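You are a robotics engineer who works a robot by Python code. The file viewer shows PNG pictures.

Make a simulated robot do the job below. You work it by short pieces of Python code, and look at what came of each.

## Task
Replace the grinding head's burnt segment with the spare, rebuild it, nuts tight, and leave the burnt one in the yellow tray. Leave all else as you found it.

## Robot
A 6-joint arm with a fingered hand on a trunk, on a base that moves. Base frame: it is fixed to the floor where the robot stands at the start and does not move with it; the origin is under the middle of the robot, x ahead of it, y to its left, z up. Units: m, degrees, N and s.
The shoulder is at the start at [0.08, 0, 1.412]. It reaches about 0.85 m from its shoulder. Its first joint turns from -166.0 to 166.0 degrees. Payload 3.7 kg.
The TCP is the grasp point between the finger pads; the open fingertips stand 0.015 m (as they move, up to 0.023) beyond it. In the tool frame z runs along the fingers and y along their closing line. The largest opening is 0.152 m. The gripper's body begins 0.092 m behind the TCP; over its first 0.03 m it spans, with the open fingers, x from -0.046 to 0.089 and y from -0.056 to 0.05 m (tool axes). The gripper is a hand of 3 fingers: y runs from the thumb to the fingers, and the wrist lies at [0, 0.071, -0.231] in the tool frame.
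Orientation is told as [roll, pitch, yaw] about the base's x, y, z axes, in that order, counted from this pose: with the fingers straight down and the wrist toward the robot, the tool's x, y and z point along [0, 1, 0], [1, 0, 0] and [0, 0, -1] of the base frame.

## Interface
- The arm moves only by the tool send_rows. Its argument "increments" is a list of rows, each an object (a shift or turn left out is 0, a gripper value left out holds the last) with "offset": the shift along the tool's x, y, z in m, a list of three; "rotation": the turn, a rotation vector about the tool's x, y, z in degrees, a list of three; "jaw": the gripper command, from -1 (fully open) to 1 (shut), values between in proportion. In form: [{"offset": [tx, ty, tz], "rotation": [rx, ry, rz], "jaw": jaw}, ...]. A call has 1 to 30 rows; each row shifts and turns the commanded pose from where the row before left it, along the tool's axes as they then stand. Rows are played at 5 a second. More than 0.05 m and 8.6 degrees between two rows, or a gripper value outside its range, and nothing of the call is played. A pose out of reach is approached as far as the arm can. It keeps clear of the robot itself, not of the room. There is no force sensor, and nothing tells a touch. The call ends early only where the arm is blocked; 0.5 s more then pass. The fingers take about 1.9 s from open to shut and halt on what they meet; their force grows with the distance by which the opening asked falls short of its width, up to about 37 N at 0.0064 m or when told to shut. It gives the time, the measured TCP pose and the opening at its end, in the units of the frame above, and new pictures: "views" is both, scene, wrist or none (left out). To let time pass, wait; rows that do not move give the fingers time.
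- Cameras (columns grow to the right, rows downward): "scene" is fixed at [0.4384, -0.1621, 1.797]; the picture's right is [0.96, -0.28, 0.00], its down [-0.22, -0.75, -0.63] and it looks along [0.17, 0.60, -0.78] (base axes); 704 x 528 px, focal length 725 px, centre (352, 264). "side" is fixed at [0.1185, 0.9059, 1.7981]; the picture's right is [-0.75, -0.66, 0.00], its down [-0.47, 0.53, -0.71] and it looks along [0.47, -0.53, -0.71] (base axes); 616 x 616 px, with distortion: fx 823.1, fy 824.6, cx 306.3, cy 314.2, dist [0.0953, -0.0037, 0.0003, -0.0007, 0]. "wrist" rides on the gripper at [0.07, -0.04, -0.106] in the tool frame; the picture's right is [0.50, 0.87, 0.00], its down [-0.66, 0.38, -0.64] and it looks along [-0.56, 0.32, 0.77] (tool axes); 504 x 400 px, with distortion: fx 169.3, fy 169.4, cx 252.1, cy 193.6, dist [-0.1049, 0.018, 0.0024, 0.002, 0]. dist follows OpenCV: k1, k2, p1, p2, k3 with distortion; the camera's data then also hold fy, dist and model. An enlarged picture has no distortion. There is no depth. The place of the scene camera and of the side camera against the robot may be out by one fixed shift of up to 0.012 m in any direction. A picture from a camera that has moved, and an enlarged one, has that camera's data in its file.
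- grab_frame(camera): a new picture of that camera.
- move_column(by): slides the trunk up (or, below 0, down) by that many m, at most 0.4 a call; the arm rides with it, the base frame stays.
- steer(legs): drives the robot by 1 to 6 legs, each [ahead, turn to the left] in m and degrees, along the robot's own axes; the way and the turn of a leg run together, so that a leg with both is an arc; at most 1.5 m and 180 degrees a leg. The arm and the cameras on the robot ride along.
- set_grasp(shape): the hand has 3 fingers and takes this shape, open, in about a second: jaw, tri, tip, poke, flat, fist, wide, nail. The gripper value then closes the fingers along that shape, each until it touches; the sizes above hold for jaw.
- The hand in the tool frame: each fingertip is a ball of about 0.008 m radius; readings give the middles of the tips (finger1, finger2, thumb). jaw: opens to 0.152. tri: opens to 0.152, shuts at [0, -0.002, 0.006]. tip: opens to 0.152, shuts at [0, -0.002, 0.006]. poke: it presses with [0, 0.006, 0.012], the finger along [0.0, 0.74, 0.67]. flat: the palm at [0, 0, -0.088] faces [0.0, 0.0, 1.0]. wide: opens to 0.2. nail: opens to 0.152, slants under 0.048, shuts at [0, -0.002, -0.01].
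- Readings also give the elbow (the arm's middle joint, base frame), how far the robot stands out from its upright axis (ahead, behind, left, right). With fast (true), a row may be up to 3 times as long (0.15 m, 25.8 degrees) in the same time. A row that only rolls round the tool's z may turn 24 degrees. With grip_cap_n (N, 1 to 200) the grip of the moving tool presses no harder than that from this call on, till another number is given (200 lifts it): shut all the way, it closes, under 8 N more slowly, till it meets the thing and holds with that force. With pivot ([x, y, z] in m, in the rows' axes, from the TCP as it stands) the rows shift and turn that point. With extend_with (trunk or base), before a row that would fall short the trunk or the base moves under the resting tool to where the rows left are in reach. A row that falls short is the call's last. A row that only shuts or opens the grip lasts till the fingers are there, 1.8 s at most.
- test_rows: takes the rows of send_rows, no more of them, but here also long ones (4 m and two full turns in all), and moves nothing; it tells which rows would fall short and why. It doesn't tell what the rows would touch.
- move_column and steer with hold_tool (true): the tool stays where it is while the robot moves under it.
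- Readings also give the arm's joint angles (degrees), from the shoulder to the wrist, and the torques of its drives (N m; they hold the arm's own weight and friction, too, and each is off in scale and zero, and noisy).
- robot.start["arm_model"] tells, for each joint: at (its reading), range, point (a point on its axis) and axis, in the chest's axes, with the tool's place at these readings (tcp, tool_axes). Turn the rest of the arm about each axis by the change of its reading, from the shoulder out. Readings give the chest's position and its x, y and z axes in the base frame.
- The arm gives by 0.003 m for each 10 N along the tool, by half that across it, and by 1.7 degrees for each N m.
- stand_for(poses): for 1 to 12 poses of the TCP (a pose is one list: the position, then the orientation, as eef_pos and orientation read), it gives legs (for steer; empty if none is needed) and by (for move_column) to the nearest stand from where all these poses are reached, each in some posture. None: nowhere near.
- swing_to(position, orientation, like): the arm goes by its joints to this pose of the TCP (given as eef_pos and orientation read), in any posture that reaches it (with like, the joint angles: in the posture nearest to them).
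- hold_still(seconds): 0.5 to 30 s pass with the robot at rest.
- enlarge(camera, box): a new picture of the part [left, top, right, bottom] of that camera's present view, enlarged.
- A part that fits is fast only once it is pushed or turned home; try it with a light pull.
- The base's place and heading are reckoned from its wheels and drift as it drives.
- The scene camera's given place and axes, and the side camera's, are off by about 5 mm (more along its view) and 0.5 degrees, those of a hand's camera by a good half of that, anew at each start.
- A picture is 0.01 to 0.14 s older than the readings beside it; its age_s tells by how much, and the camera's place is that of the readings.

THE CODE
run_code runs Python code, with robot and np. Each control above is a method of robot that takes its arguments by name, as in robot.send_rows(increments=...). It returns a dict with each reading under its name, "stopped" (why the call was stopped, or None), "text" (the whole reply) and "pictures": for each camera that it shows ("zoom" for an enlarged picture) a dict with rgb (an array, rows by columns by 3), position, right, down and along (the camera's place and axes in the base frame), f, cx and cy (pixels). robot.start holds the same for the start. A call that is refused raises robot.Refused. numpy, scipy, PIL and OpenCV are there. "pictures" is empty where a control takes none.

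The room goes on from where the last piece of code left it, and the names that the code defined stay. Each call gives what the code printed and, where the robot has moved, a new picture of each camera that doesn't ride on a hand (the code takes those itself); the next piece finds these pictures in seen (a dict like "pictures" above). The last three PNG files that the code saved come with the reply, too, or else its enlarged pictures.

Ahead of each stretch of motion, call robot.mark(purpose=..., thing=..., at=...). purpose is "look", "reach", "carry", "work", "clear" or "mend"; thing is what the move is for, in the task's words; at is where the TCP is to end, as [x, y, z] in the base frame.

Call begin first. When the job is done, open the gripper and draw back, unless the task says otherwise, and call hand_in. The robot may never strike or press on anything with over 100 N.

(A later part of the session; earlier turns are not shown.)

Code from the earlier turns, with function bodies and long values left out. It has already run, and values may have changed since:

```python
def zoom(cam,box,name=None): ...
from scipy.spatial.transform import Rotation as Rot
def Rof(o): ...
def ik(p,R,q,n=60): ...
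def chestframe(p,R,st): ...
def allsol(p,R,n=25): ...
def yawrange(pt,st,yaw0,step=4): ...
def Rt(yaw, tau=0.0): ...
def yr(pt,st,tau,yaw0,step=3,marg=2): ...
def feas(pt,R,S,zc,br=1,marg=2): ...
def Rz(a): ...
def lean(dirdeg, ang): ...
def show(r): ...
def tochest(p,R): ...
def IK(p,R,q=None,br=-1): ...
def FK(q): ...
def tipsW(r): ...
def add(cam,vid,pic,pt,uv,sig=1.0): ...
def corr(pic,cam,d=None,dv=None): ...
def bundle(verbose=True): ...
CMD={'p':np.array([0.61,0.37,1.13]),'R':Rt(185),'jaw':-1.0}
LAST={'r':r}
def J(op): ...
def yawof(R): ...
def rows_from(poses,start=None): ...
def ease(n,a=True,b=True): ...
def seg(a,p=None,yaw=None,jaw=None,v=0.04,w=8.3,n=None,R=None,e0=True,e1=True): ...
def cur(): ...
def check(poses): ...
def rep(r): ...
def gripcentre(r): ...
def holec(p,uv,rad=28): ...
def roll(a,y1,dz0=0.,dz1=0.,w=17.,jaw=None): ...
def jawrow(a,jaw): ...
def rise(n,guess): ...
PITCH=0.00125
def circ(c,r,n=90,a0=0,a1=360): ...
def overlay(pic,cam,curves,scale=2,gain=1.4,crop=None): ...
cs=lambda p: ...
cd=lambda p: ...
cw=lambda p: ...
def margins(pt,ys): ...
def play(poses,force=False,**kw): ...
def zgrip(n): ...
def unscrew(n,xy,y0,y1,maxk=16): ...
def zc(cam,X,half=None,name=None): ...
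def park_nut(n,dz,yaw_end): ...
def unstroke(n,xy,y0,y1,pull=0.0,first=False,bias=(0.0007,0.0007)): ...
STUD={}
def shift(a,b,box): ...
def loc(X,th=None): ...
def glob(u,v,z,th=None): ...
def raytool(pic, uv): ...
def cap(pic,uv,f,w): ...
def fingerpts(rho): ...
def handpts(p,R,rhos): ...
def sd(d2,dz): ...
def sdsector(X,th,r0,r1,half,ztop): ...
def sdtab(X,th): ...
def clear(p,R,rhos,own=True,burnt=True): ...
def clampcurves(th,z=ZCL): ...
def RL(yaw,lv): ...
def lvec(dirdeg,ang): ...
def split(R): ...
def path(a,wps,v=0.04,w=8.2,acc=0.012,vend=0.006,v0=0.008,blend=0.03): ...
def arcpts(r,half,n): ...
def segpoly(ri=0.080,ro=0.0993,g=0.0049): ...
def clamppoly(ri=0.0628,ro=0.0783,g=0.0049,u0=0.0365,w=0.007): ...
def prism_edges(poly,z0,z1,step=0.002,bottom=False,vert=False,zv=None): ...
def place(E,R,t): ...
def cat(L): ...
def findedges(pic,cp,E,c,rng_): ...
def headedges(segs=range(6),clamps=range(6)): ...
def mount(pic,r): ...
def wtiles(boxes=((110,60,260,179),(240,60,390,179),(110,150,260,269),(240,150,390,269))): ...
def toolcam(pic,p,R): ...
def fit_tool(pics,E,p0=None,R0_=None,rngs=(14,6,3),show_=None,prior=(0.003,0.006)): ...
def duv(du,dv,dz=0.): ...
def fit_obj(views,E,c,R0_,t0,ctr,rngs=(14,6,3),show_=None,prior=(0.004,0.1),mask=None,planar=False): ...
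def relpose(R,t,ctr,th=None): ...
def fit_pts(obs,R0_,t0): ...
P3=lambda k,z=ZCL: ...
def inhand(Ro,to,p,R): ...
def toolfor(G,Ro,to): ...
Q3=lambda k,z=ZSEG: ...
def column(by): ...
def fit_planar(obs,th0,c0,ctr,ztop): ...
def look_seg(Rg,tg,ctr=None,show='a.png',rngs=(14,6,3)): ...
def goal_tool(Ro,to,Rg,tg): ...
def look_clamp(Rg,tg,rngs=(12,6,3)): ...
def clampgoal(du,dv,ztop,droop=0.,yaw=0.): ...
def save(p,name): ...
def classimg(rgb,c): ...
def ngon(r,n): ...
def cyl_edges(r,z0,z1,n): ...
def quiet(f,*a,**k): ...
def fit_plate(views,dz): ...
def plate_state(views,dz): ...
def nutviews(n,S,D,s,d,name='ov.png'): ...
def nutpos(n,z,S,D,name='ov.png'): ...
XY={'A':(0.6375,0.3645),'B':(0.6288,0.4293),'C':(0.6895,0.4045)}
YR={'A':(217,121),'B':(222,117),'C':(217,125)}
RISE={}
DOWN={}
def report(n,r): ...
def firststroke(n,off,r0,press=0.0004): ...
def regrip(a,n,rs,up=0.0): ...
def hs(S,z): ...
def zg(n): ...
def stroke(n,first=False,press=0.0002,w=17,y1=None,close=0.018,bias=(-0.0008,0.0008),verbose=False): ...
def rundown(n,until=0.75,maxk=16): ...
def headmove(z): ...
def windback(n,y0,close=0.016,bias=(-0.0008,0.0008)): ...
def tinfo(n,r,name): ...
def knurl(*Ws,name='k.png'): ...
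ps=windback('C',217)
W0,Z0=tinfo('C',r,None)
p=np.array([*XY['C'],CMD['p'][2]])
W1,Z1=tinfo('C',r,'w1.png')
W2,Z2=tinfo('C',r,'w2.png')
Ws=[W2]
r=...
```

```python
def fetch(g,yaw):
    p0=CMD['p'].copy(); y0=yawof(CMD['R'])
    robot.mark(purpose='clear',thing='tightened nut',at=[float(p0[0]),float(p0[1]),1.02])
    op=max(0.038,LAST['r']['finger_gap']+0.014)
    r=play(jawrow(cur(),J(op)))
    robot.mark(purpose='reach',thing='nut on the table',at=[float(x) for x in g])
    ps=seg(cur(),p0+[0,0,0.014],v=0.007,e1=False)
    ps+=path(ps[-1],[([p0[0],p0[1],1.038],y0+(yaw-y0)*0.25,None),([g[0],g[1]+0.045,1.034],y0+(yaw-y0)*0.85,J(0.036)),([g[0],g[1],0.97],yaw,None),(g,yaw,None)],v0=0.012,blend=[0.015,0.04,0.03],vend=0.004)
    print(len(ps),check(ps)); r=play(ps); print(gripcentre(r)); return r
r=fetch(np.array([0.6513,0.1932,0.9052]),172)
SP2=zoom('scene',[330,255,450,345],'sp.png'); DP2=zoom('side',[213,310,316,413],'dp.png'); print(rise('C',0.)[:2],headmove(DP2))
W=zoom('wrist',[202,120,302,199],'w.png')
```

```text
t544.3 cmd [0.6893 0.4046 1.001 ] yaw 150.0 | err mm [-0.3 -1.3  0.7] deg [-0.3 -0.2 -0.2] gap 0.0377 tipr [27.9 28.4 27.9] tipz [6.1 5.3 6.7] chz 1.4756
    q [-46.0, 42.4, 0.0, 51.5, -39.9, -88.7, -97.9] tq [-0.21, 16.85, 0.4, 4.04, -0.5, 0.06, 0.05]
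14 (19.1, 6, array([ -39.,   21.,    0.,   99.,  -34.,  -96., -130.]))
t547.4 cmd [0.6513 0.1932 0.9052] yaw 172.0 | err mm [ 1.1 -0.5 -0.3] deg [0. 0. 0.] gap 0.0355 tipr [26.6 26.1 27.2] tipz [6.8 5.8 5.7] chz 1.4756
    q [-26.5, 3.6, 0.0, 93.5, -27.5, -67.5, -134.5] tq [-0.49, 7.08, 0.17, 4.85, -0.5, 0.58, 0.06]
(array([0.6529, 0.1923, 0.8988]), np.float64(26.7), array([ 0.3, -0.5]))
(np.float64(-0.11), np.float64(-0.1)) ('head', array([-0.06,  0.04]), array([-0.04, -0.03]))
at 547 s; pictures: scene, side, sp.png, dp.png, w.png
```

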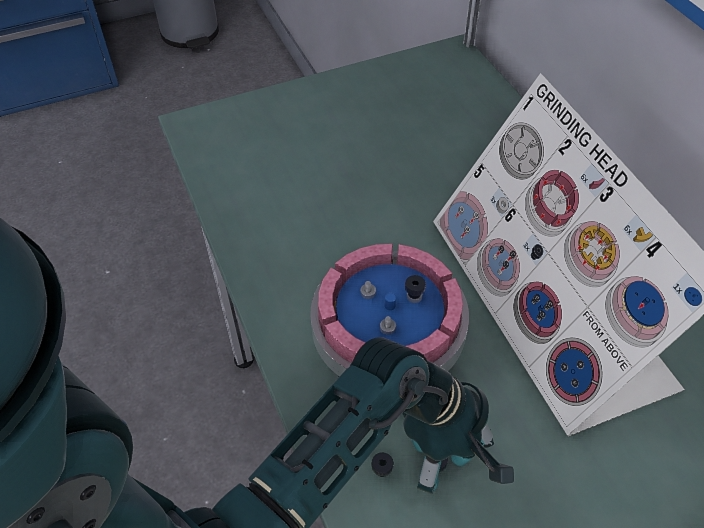

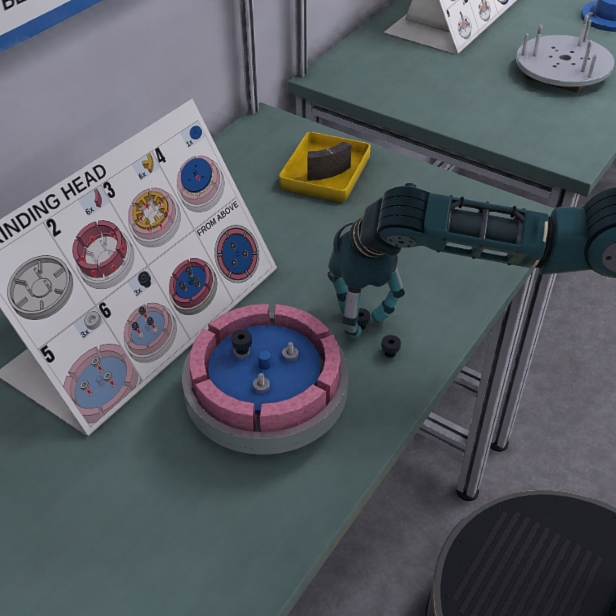

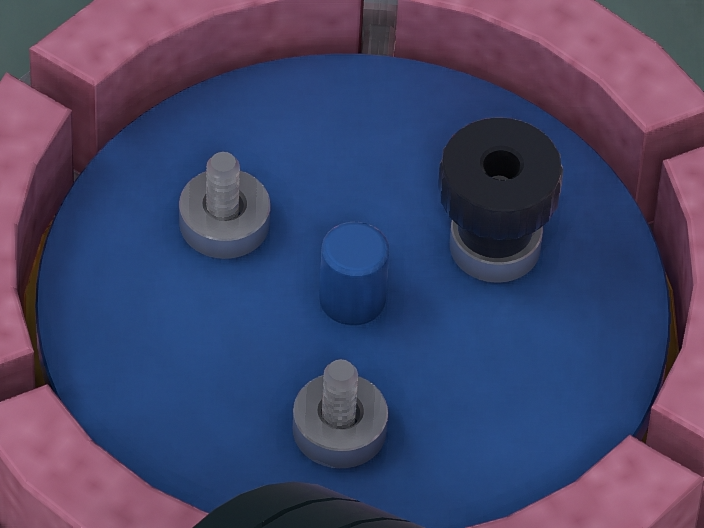

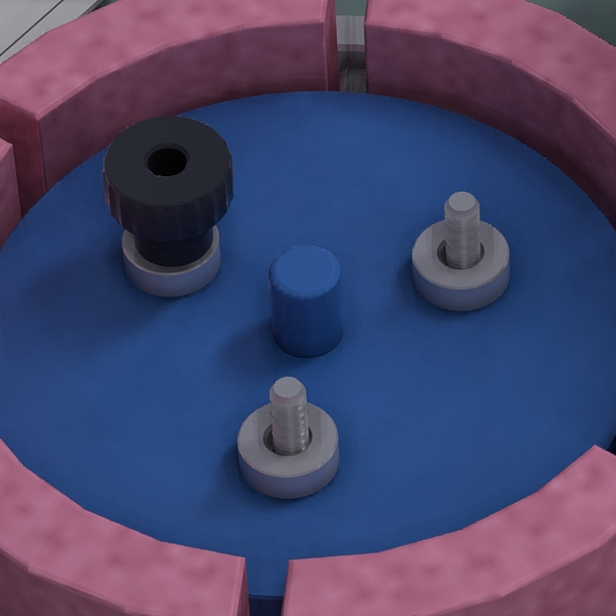

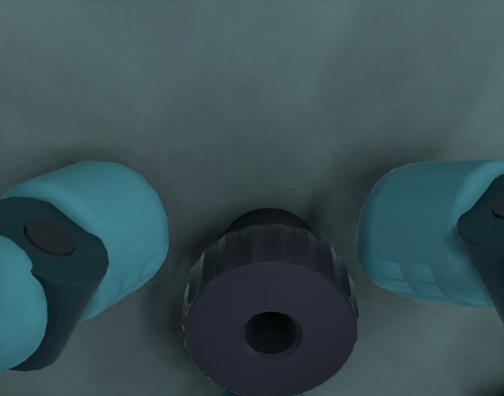

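```python
g=np.array([0.6499,0.1928,0.9056]); R=CMD['R']
r=play([(g,R,J(0.031)),(g,R,J(0.027)),(g,R,J(0.018))]); print(gripcentre(r))
W=zoom('wrist',[202,120,302,199],'w.png')
def carry(n,t,yaw):
    p0=CMD['p'].copy(); y0=yawof(CMD['R'])
    robot.mark(purpose='carry',thing='nut onto its stud',at=[float(t[0]),float(t[1]),1.003])
    ps=path(cur(),[(p0+[0,0,0.06],y0+3,None),([p0[0]+(t[0]-p0[0])*0.16,p0[1]+0.035,1.044],y0+12,None),([t[0],t[1],1.044],yaw-3,None),(t,yaw,None)],v0=0.006,blend=[0.03,0.04,0.015],vend=0.004)
    print(len(ps),check(ps)); return ps
gc=gripcentre(r); off=Rt(222)@np.r_[gc[2]/1000*0.8,0]; t=np.array([0.6292,0.4297,1.0175])-off; print(t)
ps=carry('B',t,222)
for p,R,j in ps: print(np.round(p,4),round(yawof(R),1),round(j,2))
```

```text
t548.7 cmd [0.6499 0.1928 0.9056] yaw 172.0 | err mm [ 1.6 -0.7 -1. ] deg [0. 0. 0.] gap 0.0307 tipr [20.  15.9 17.9] tipz [3.9 2.6 3.5] chz 1.4756
    q [-26.7, 3.4, 0.0, 93.8, -27.6, -67.7, -134.4] tq [-0.01, 8.58, 0.7, 4.26, -0.39, 0.48, -0.02]
(array([0.6512, 0.1897, 0.9013]), np.float64(18.0), array([ 2.4, -0. ]))
[0.6279 0.4311 1.0175]
13 (4.0, 12, array([ -47.,   27.,    0.,   84.,   -8.,  -72., -168.]))
[0.6499 0.1928 0.9113] 172.3 0.76
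[0.6499 0.1928 0.9283] 173.1 0.76
[0.6497 0.1944 0.9567] 174.8 0.76
[0.6487 0.205  0.9929] 178.1 0.76
[0.6469 0.2232 1.0259] 182.5 0.76
[0.6438 0.256  1.0431] 188.8 0.76
[0.6404 0.2937 1.044 ] 195.3 0.76
[0.637  0.3314 1.044 ] 201.8 0.76
[0.6335 0.3692 1.044 ] 208.3 0.76
[0.6301 0.4069 1.044 ] 214.8 0.76
[0.628  0.4303 1.0364] 219.7 0.76
[0.6279 0.4311 1.0213] 221.6 0.76
[0.6279 0.4311 1.0175] 222.0 0.76
at 549 s; pictures: scene, side, w.png
```

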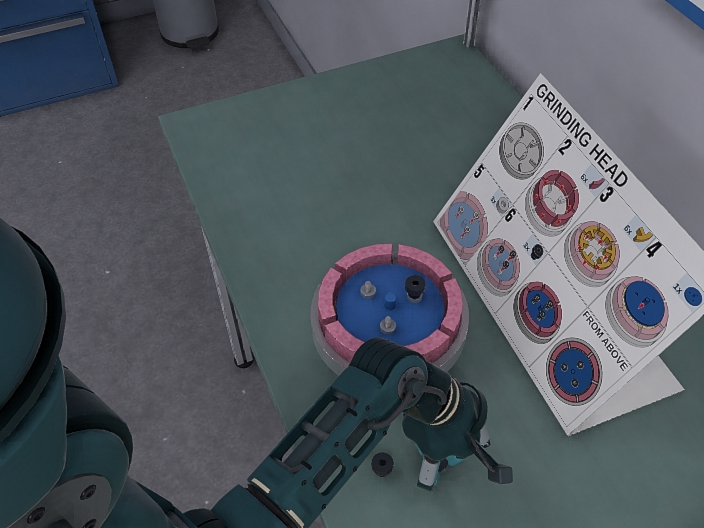

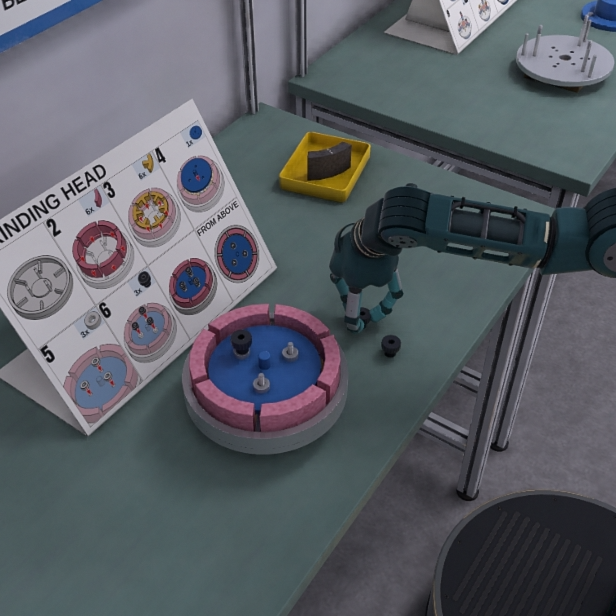

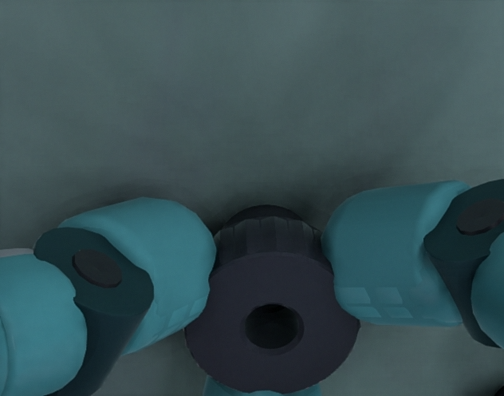

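```python
r=play(ps); print(gripcentre(r))
c=[*STUD['B'][:2],1.0]
W=zoom('wrist',[202,120,302,199],'w.png'); D=zc('side',c,name='d.png'); S=zc('scene',c,name='s.png')
```

```text
t551.8 cmd [0.6279 0.4311 1.0175] yaw 222.0 | err mm [1.8 0.6 0.4] deg [ 0.1  0.1 -0.1] gap 0.0307 tipr [20.  15.9 17.9] tipz [3.9 2.6 3.5] chz 1.4756
    q [-47.1, 27.0, 0.0, 83.9, -8.1, -71.7, -168.0] tq [-0.41, 13.39, 0.93, 4.86, -0.13, 0.72, 0.11]
(array([0.6313, 0.43  , 1.0146]), np.float64(18.0), array([ 2.4, -0. ]))
at 552 s; pictures: scene, side, w.png, d.png, s.png
```

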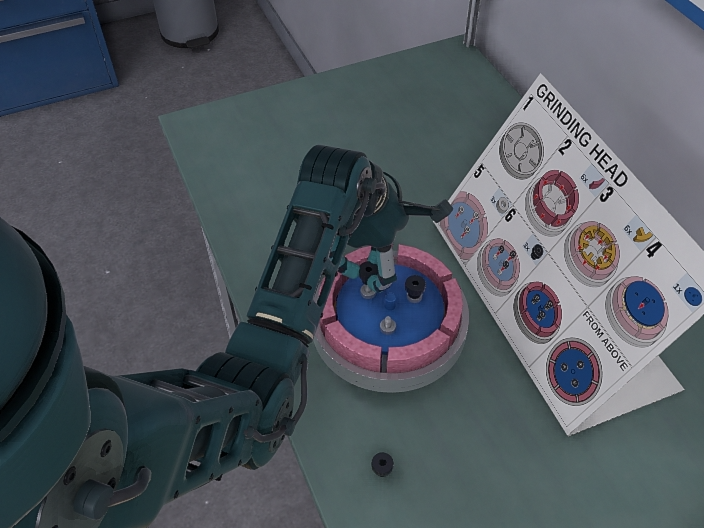

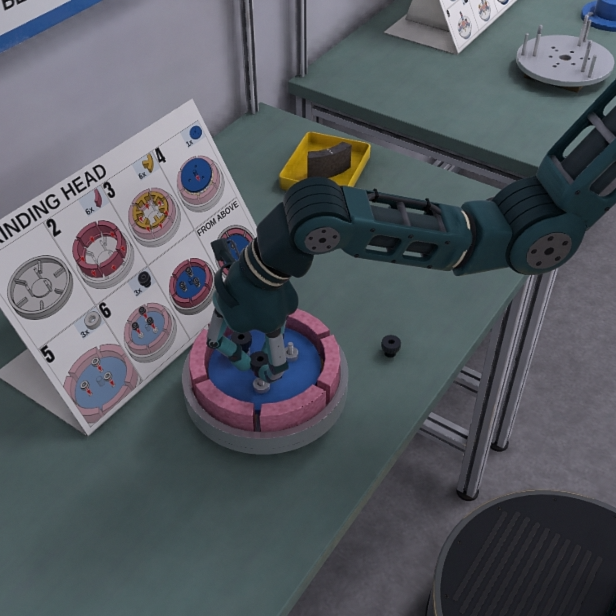

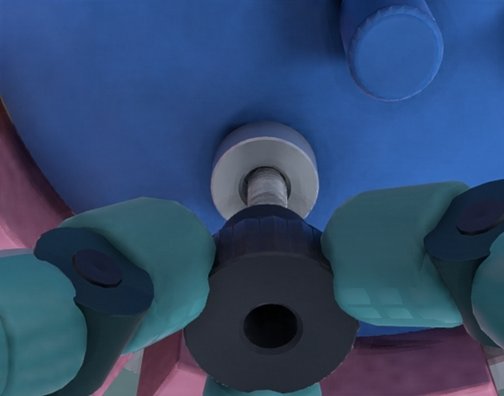

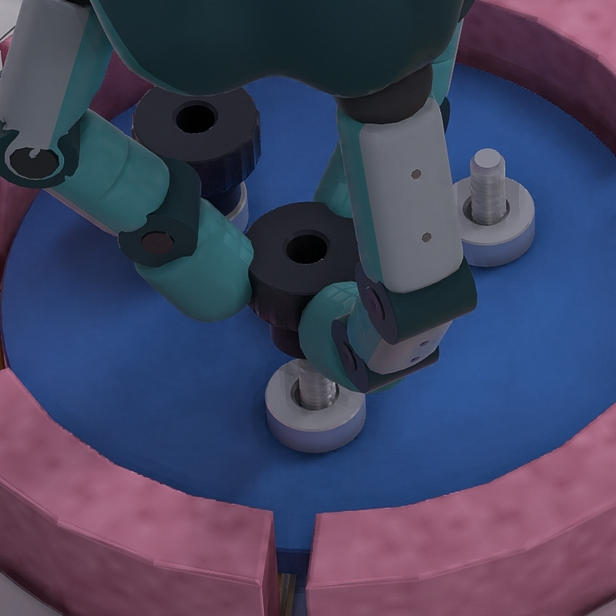

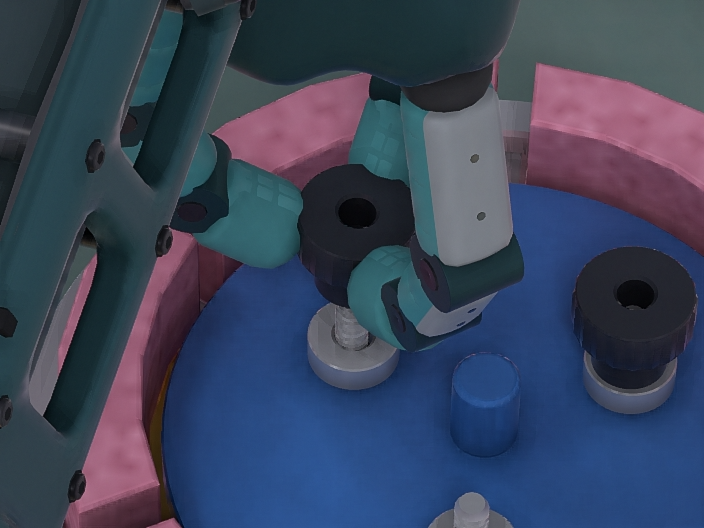

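```python
X=nutpos('B',1.0195,S,D)
```

```text
nut top [0.6295 0.4294 1.0198] off mm [ 0.68 -0.25] miss [0.02 0.   0.01]
at 552 s; pictures: ov.png
```

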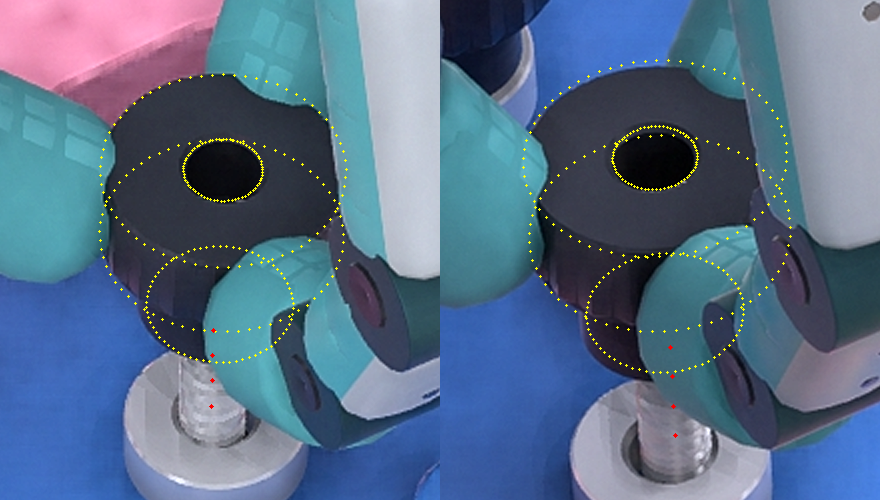

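```python
ps=[(np.array([0.6271,0.4304,z]),Rt(222),CMD['jaw']) for z in (1.0155,1.0130,1.0105,1.0080)]
r=play(ps); print(gripcentre(r))
D=zc('side',c,name='d.png'); S=zc('scene',c,name='s.png'); X=nutpos('B',1.0105,S,D)
```

```text
t553.1 cmd [0.6271 0.4304 1.008 ] yaw 222.0 | err mm [ 1.8 -0.2  1.4] deg [ 0.1  0.1 -0.2] gap 0.0306 tipr [20.  15.9 17.9] tipz [3.9 2.6 3.5] chz 1.4756
    q [-47.0, 26.5, 0.0, 82.5, -8.2, -69.9, -167.8] tq [-0.22, 13.17, 0.56, 4.62, -0.13, 0.71, 0.08]
(array([0.6305, 0.4285, 1.0061]), np.float64(18.0), array([ 2.4, -0. ]))
nut top [0.6298 0.4287 1.0101] off mm [ 0.96 -0.94] miss [0. 0. 0.]
at 553 s; pictures: scene, side, d.png, s.png, ov.png
```

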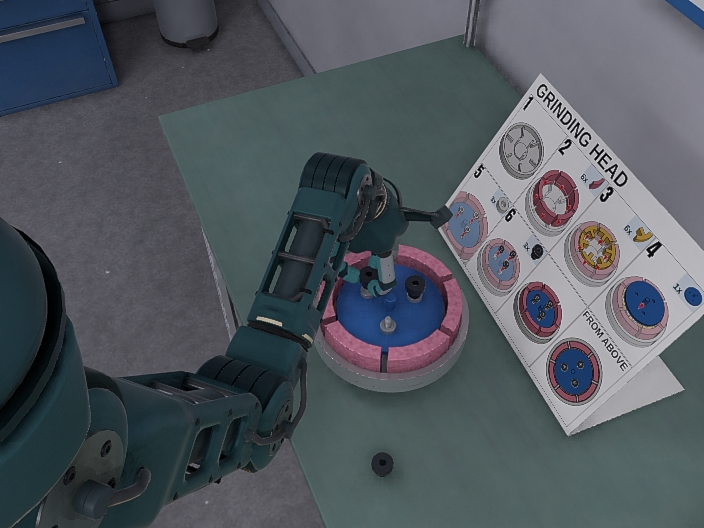

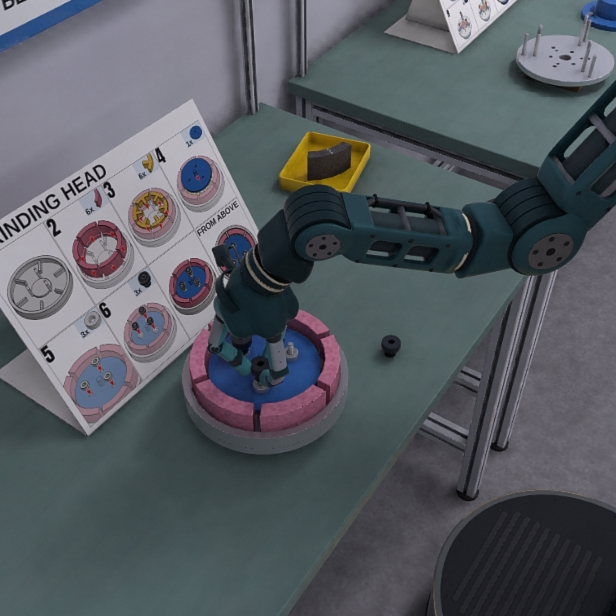

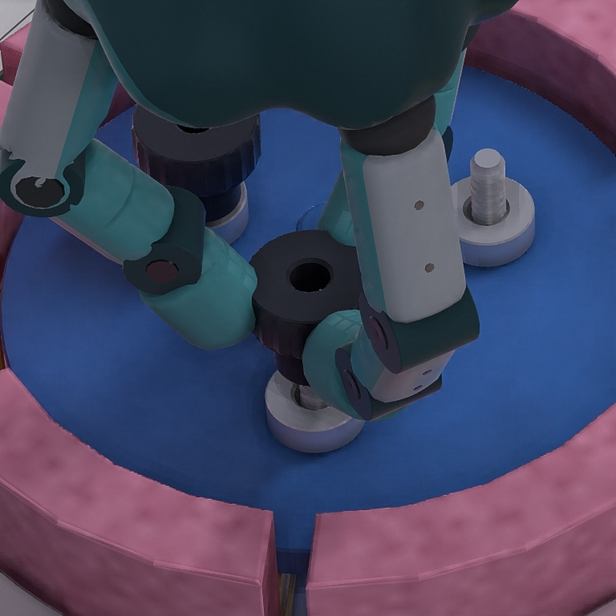

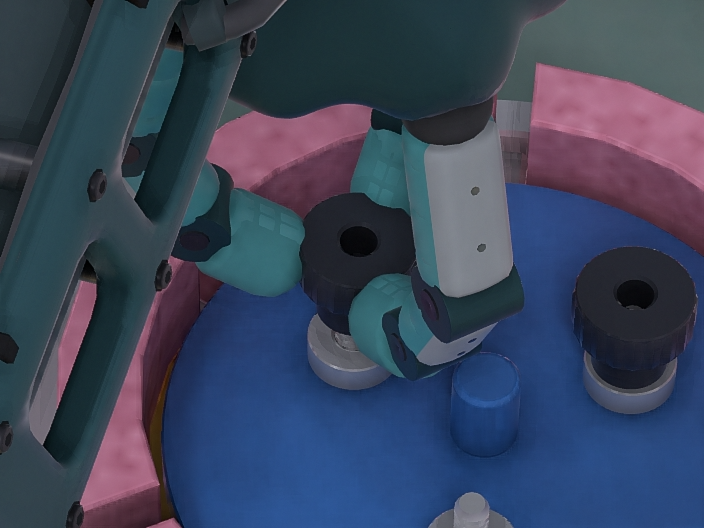

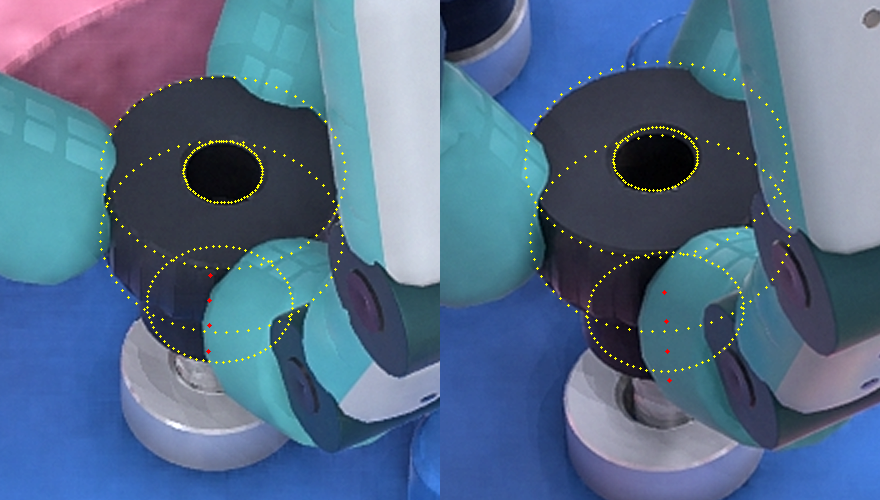

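```python
ps=[]
top0=np.array([0.6271,0.4304]); top1=np.array([0.6263,0.4312])
for s,z in ((0.4,1.0060),(0.8,1.0040),(1,1.0023),(1,1.0012)):
    ps.append((np.r_[top0+(top1-top0)*s,z],RL(222,np.array([-2.2,-0.6])*s),CMD['jaw']))
print(check(ps)); r=play(ps); print(gripcentre(r))
D=zc('side',c,name='d.png'); S=zc('scene',c,name='s.png'); X=nutpos('B',1.004,S,D); print(rise('B',5.0)[:2])
```

```text
(4.5, 0, array([ -48.,   27.,    0.,   82.,   -9.,  -70., -168.]))
t554.4 cmd [0.6263 0.4312 1.0012] yaw 222.0 | err mm [ 2.2 -0.3  1. ] deg [ 0.1 -0.2 -0.1] gap 0.0307 tipr [20.  15.9 17.9] tipz [3.9 2.6 3.5] chz 1.4756
    q [-48.2, 27.3, 0.0, 79.8, -10.6, -69.3, -167.1] tq [-0.12, 13.17, 0.43, 4.35, -0.41, 0.58, -0.1]
(array([0.6302, 0.429 , 0.999 ]), np.float64(18.0), array([ 2.4, -0. ]))
nut top [0.6287 0.4297 1.0036] off mm [-0.16  0.01] miss [-0.02 -0.   -0.01]
(np.float64(4.91), np.float64(-0.8))
at 554 s; pictures: scene, side, d.png, s.png, ov.png
```

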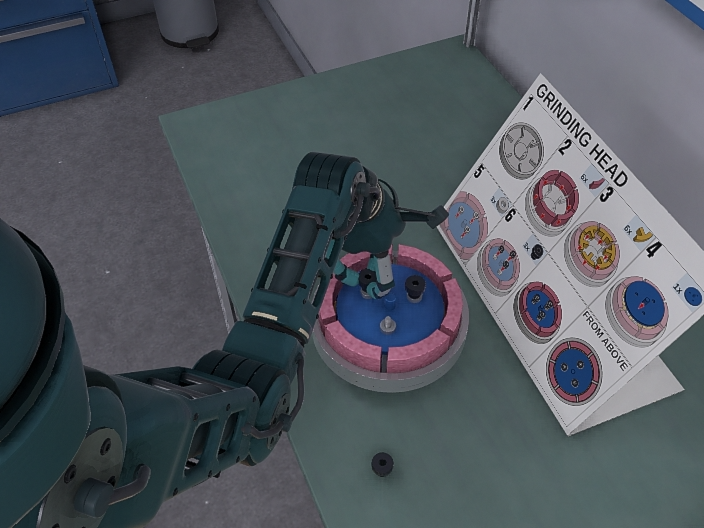

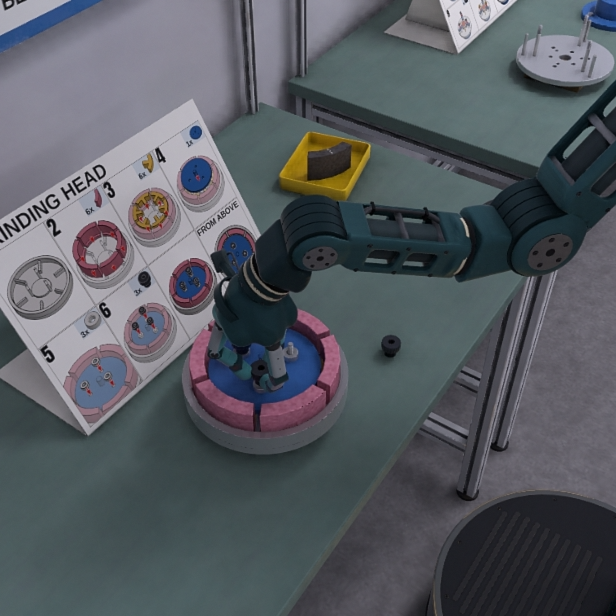

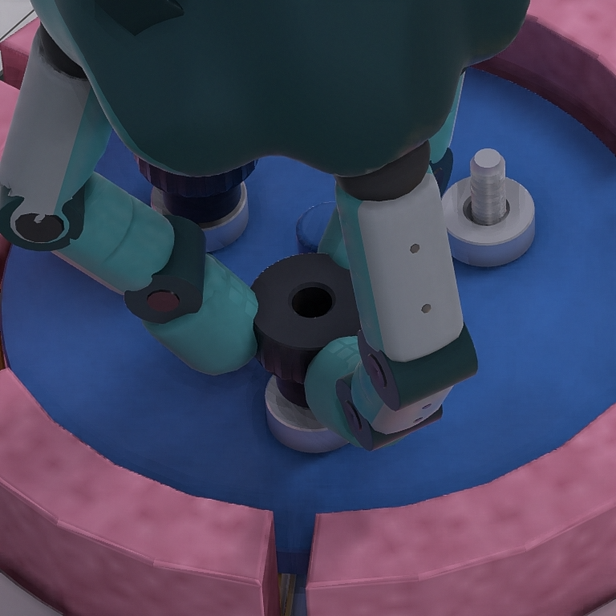

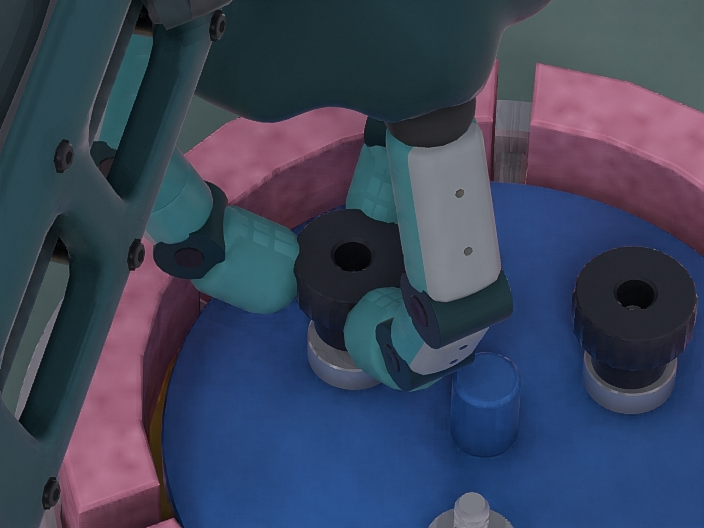

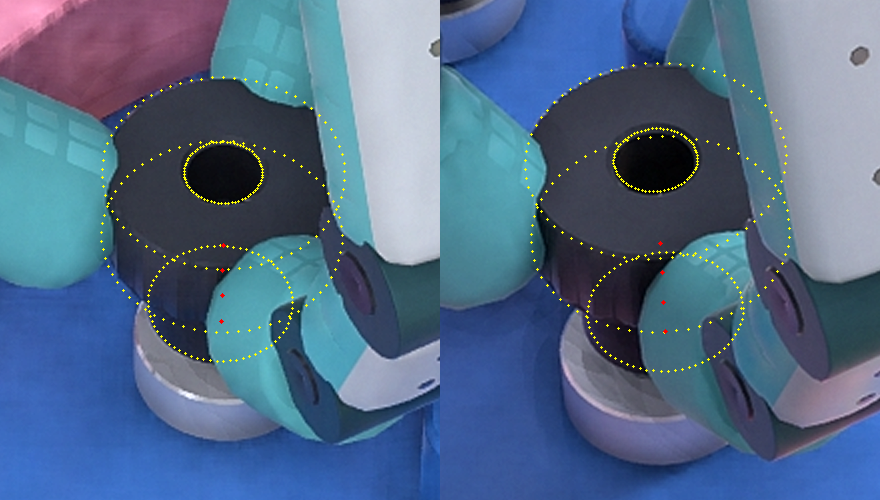

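```python
def firststroke(n,off,r0,y1,press=0.0004):
    y0=yawof(CMD['R']); R0=CMD['R'].copy(); p=CMD['p'].copy(); off=np.r_[off,0]; ax=p+R0@off; d=(y0-y1)/360*PITCH
    k=int(np.ceil((y0-y1)/7.6))+1; ps=[]
    for s in ease(k):
        R=Rot.from_euler('z',(y1-y0)*s,degrees=True).as_matrix()@R0; ps.append((ax-R@off-[0,0,d*s+press*min(1,4*s)],R,CMD['jaw']))
    RISE[n]=r0-d; DOWN[n]=y0-y1
    print(len(ps),check(ps)); r=play(ps,quiet=True); return report(n,r)
def second(n,bias=(-0.0008,0.0008),press=0.0002):
    y0,y1=YR[n]; d=(y0-y1)/360*PITCH; op=LAST['r']['finger_gap']+0.015; y=yawof(CMD['R']); b=np.r_[bias,0]
    g=np.array([*XY[n],zg(n)])
    ps=[(CMD['p']+[0,0,0.0008],CMD['R'],J(op))]; ps+=[ps[-1]]
    ps+=[(g,Rt(y+6),J(op))]; ps+=roll(ps[-1],y0); ps[-1]=(g+b,ps[-1][1],ps[-1][2]); ps+=jawrow(ps[-1],J(0.018))
    ps+=[(p-b,R,j) for p,R,j in roll(ps[-1],y1,dz0=-d/2-press,dz1=-d/2)]
    RISE[n]-=d; DOWN[n]+=y0-y1
    print(len(ps),check(ps)); r=play(ps,quiet=True); return report(n,r)
robot.mark(purpose='work',thing='nut, screwed down tight',at=[0.6286,0.4296,1.001])
XY['B']=(0.6284,0.4296)
h=firststroke('B',(0.0021,0.0),0.0049,122)
save(h[2],'d.png')
```

```text
15 (7.9, 0, array([ -49.,   28.,    0.,   80.,  -12.,  -70., -164.]))
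t557.9 turned 99.98176296110748 expect 4.55 rise 4.59 du -0.8 err [ 0.1  0.3 -1.1] grip [0.628  0.4298 0.9963] (np.float64(17.7), array([ 2. , -0.3])) gap 0.0307 chz 1.4756
at 558 s; pictures: scene, side, d.png
```

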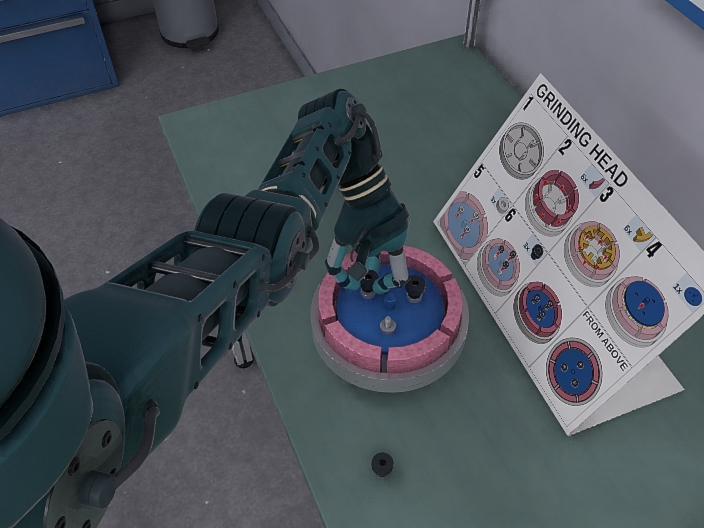

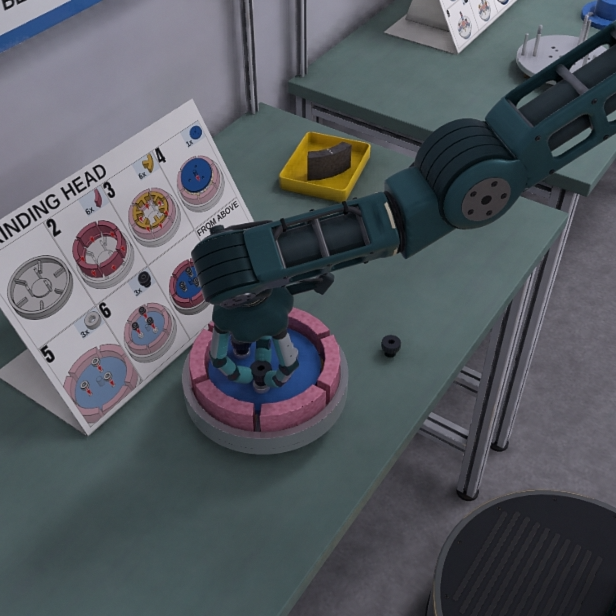

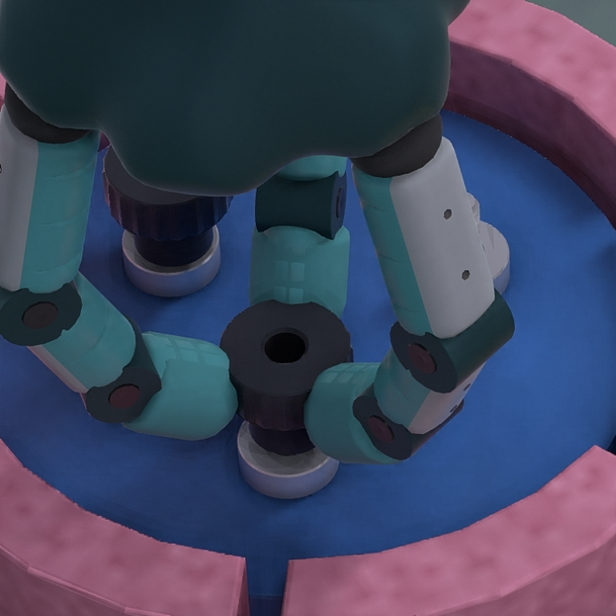

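```python
def second(n,bias=(-0.0008,0.0008),press=0.0002):
    y0,y1=YR[n]; d=(y0-y1)/360*PITCH; op=LAST['r']['finger_gap']+0.015; y=yawof(CMD['R']); b=np.r_[bias,0]
    g=np.array([*XY[n],zg(n)])
    ps=[(CMD['p']+[0,0,0.0012],CMD['R'],J(op))]; ps+=[(CMD['p']+[0,0,0.0024],CMD['R'],J(op))]
    ps+=[(g,Rt(y+6),J(op))]; ps+=roll(ps[-1],y0); ps[-1]=(g+b,ps[-1][1],ps[-1][2]); ps+=jawrow(ps[-1],J(0.018))
    ps+=[(p-b,R,j) for p,R,j in roll(ps[-1],y1,dz0=-d/2-press,dz1=-d/2)]
    RISE[n]-=d; DOWN[n]+=y0-y1
    print(len(ps),check(ps)); r=play(ps,quiet=True); return report(n,r)
DOWN['B']=100
h=second('B')
if abs(h[0]-RISE['B']*1000)<0.2:
    h=stroke('B'); h=stroke('B')
save(h[2],'d.png')
```

```text
19 (4.3, 9, array([ -47.,   26.,    0.,   82.,   -8.,  -69., -168.]))
t563.1 turned 205 expect 4.19 rise 4.27 du -0.7 err [-0.3  0.4 -0.5] grip [0.6288 0.4298 0.9981] (np.float64(17.9), array([-0.5, -0.5])) gap 0.0266 chz 1.4757
t568.9 turned 310 expect 3.82 rise 3.82 du -0.8 err [ 1.3 -0.5  0.8] grip [0.6303 0.4301 1.0001] (np.float64(17.3), array([-1. ,  0.6])) gap 0.0291 chz 1.4766
    rot err [ 0.1 -0.2 -0. ] tq [0.31, 19.13, 0.57, 4.96, -0.79, 1.13, 0.51] tips 
t574.7 turned 415 expect 3.46 rise 3.44 du -0.7 err [ 2.7 -0.7 -1.4] grip [0.6294 0.4298 0.9971] (np.float64(18.2), array([1.1, 1.6])) gap 0.0272 chz 1.4766
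    rot err [ 0.1 -0.2 -0.3] tq [-0.92, 17.56, 0.5, 3.34, -0.06, -0.59, -0.06] tips
at 575 s; pictures: scene, side, d.png
```

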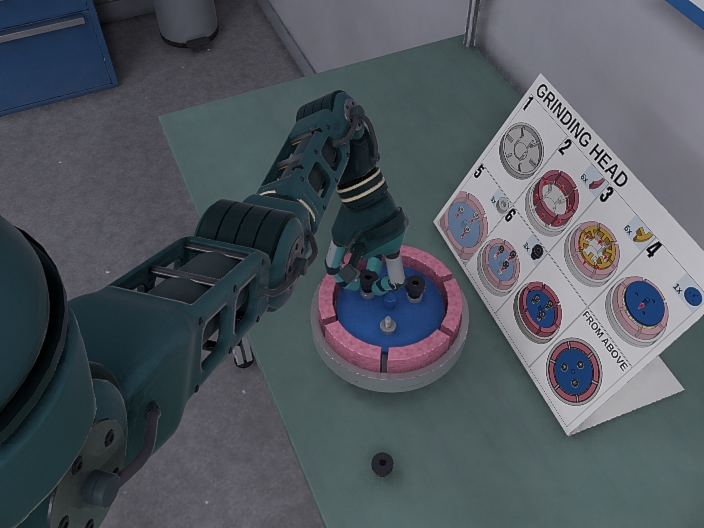

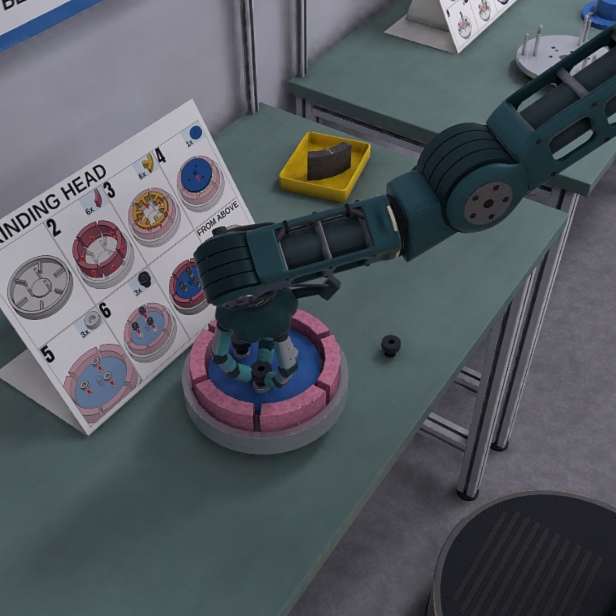

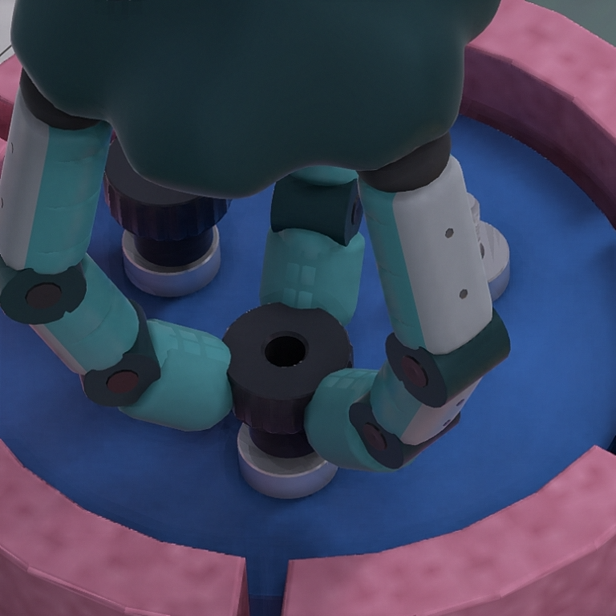

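```python
h=rundown('B',until=0.40)
print(headmove(h[2])); save(h[2],'d.png')
```

```text
t580.5 turned 520 expect 3.09 rise 3.14 du -0.5 err [ 1.4  1.9 -0.8] grip [0.6296 0.4322 0.9963] (np.float64(18.8), array([-0.1,  0.7])) gap 0.0252 chz 1.4751
    rot err [ 0.  -0.2  0. ] tq [1.26, 19.3, 0.62, 4.62, -1.68, 0.11, 0.48] tips 
t586.4 turned 625 expect 2.73 rise 2.71 du -0.6 err [ 1.3 -2.  -1.5] grip [0.6298 0.43   0.9948] (np.float64(18.1), array([-1.2,  2.1])) gap 0.0239 chz 1.4755
    rot err [-0.4 -0.5 -0.1] tq [0.19, 19.87, 0.52, 4.07, -0.9, 1.01, 0.46] tips 
t592.3 turned 730 expect 2.37 rise 2.4 du -0.4 err [ 1.4 -0.6 -1.1] grip [0.6291 0.4301 0.995 ] (np.float64(17.8), array([0.1, 1.3])) gap 0.024 chz 1.4767
    rot err [-0.1 -0.2 -0.2] tq [0.09, 20.07, 0.56, 4.89, -0.5, 0.13, 0.15] tips 
t598.1 turned 835 expect 2.00 rise 2.05 du -0.2 err [ 0.8 -0.5 -1.2] grip [0.6294 0.4297 0.9944] (np.float64(17.6), array([-0.5,  0.5])) gap 0.0256 chz 1.4763
    rot err [-0.1 -0.   0.1] tq [1.23, 20.19, 0.38, 4.72, -1.54, 0.57, 0.46] tips 
t603.9 turned 940 expect 1.64 rise 1.64 du -0.3 err [ 0.5 -1.7 -2. ] grip [0.6295 0.4303 0.9943] (np.float64(17.9), array([-1.6,  1.9])) gap 0.0248 chz 1.4763
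    rot err [-0.1 -0.  -0.3] tq [0.45, 21.44, 0.36, 4.9, -1.07, 0.82, 0.41] tips 
t609.8 turned 1045 expect 1.27 rise 1.29 du -0.3 err [ 2.6 -1.5 -1.8] grip [0.6296 0.4296 0.9943] (np.float64(17.9), array([0.6, 2. ])) gap 0.0255 chz 1.4764
    rot err [-0.4  0.  -0.1] tq [-0.24, 20.65, 0.2, 4.5, -0.5, 0.14, 0.09] tips 
t615.9 turned 1150 expect 0.91 rise 0.98 du -0.2 err [ 3.1 -1.6 -1.7] grip [0.629  0.4306 0.9941] (np.float64(17.9), array([1.1, 3.5])) gap 0.0255 chz 1.4756
    rot err [-0.2 -0.1 -0. ] tq [-0.7, 20.58, 0.11, 4.93, -0.36, -0.24, 0.13] tips 
t621.7 turned 1255 expect 0.54 rise 0.58 du -0.1 err [ 0.5 -1.3 -1.7] grip [0.6278 0.43   0.9943] (np.float64(17.6), array([0.2, 2.1])) gap 0.0257 chz 1.4771
    rot err [-0.3 -0.3 -0.1] tq [0.59, 21.45, 0.53, 4.98, -1.16, 1.14, 0.52] tips 
t627.5 turned 1360 expect 0.18 rise 0.29 du -0.0 err [ 2.1 -2.2 -0.7] grip [0.6295 0.428  0.9946] (np.float64(18.4), array([0.6, 1. ])) gap 0.0227 chz 1.4771
    rot err [-0.2 -0.1 -0.4] tq [0.07, 19.26, 0.91, 4.6, -0.65, 0.13, 0.29] tips 
('head', array([-0.13,  0.1 ]), array([0.07, 0.04]))
at 627 s; pictures: scene, side, d.png
```

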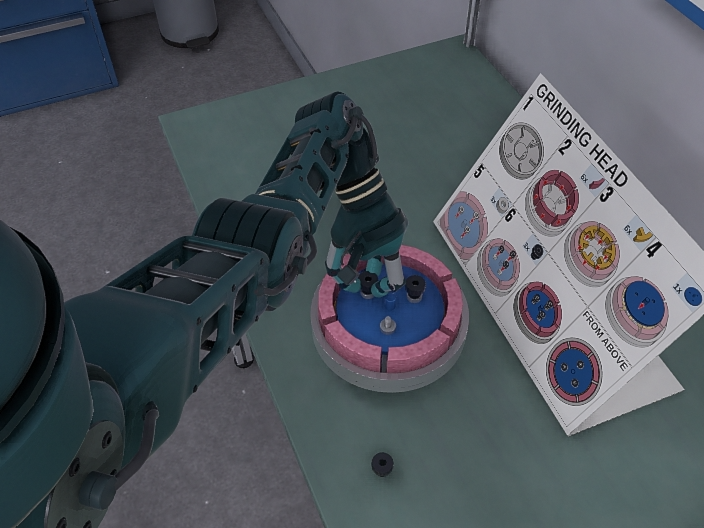

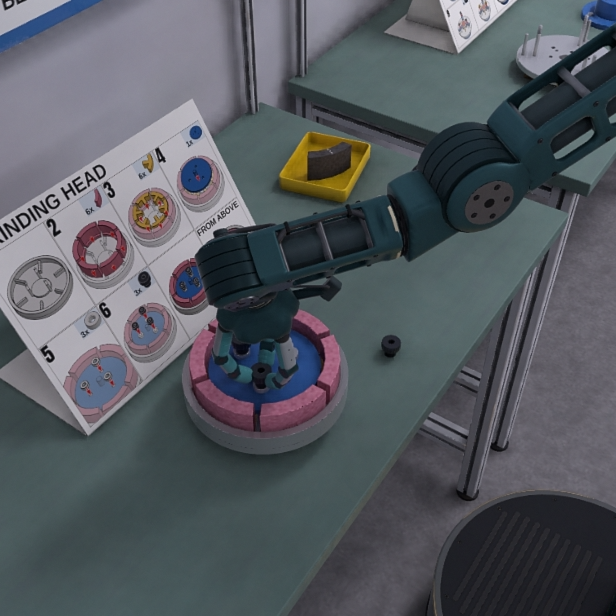

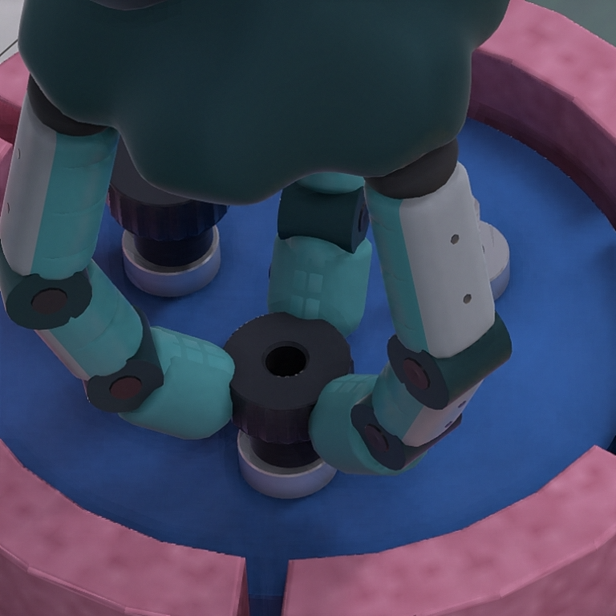

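```python
h=stroke('B',verbose=True,w=14)
def lagof(r): return np.degrees(Rot.from_matrix(Rof(r['orientation'])@CMD['R'].T).as_rotvec())[2]
ps=windback('B',222); r=play(ps,quiet=True); W0,Z0=tinfo('B',r,None)
p=np.array([*XY['B'],CMD['p'][2]])
r=play(seg(cur(),p,177,w=7.5),quiet=True); W1,Z1=tinfo('B',r,'w1.png'); knurl(W0,W1)
```

```text
t634.5 turned 1465 expect 0.00 rise -0.03 du -0.1 err [ 3.3 -0.5 -1.1] grip [0.6298 0.4292 0.9952] (np.float64(15.2), array([1.7, 1. ])) gap 0.0231 chz 1.4759
    rot err [-0.2 -0.1 -0. ] tq [-0.35, 20.55, 0.41, 4.85, -0.62, -0.04, 0.21] tips [[0.0151, 0.008, 0.0056], [-0.0124, 0.0067, 0.0042], [0.0002, -0.0141, 0.0032]]
t638.8 yaw 222 rise (np.float64(-0.03), np.float64(0.3)) rot err [0. 0. 0.] err [ 2.5  0.6 -0.3] tq [-0.5, 16.78, 0.66, 5.52, -0.05, 1.55, 0.08] gap 0.0257
   tips [[0.0166, 0.0095, 0.0053], [-0.0162, 0.0098, 0.0048], [0.0, -0.0165, 0.0035]] ('head', array([-0.25,  0.12]), array([0.01, 0.12]))
t640.7 yaw 177 rise (np.float64(-0.25), np.float64(0.4)) rot err [0.3 0.1 0.3] err [ 1.8  1.2 -0.4] tq [0.06, 17.22, 0.68, 5.18, -1.15, 0.93, 0.19] gap 0.0254
   tips [[0.0171, 0.0103, 0.0052], [-0.0152, 0.0097, 0.0051], [0.0, -0.0165, 0.0035]] ('head', array([0.16, 0.25]), array([0.11, 0.08]))
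at 641 s; pictures: scene, side, w1.png, k.png
```

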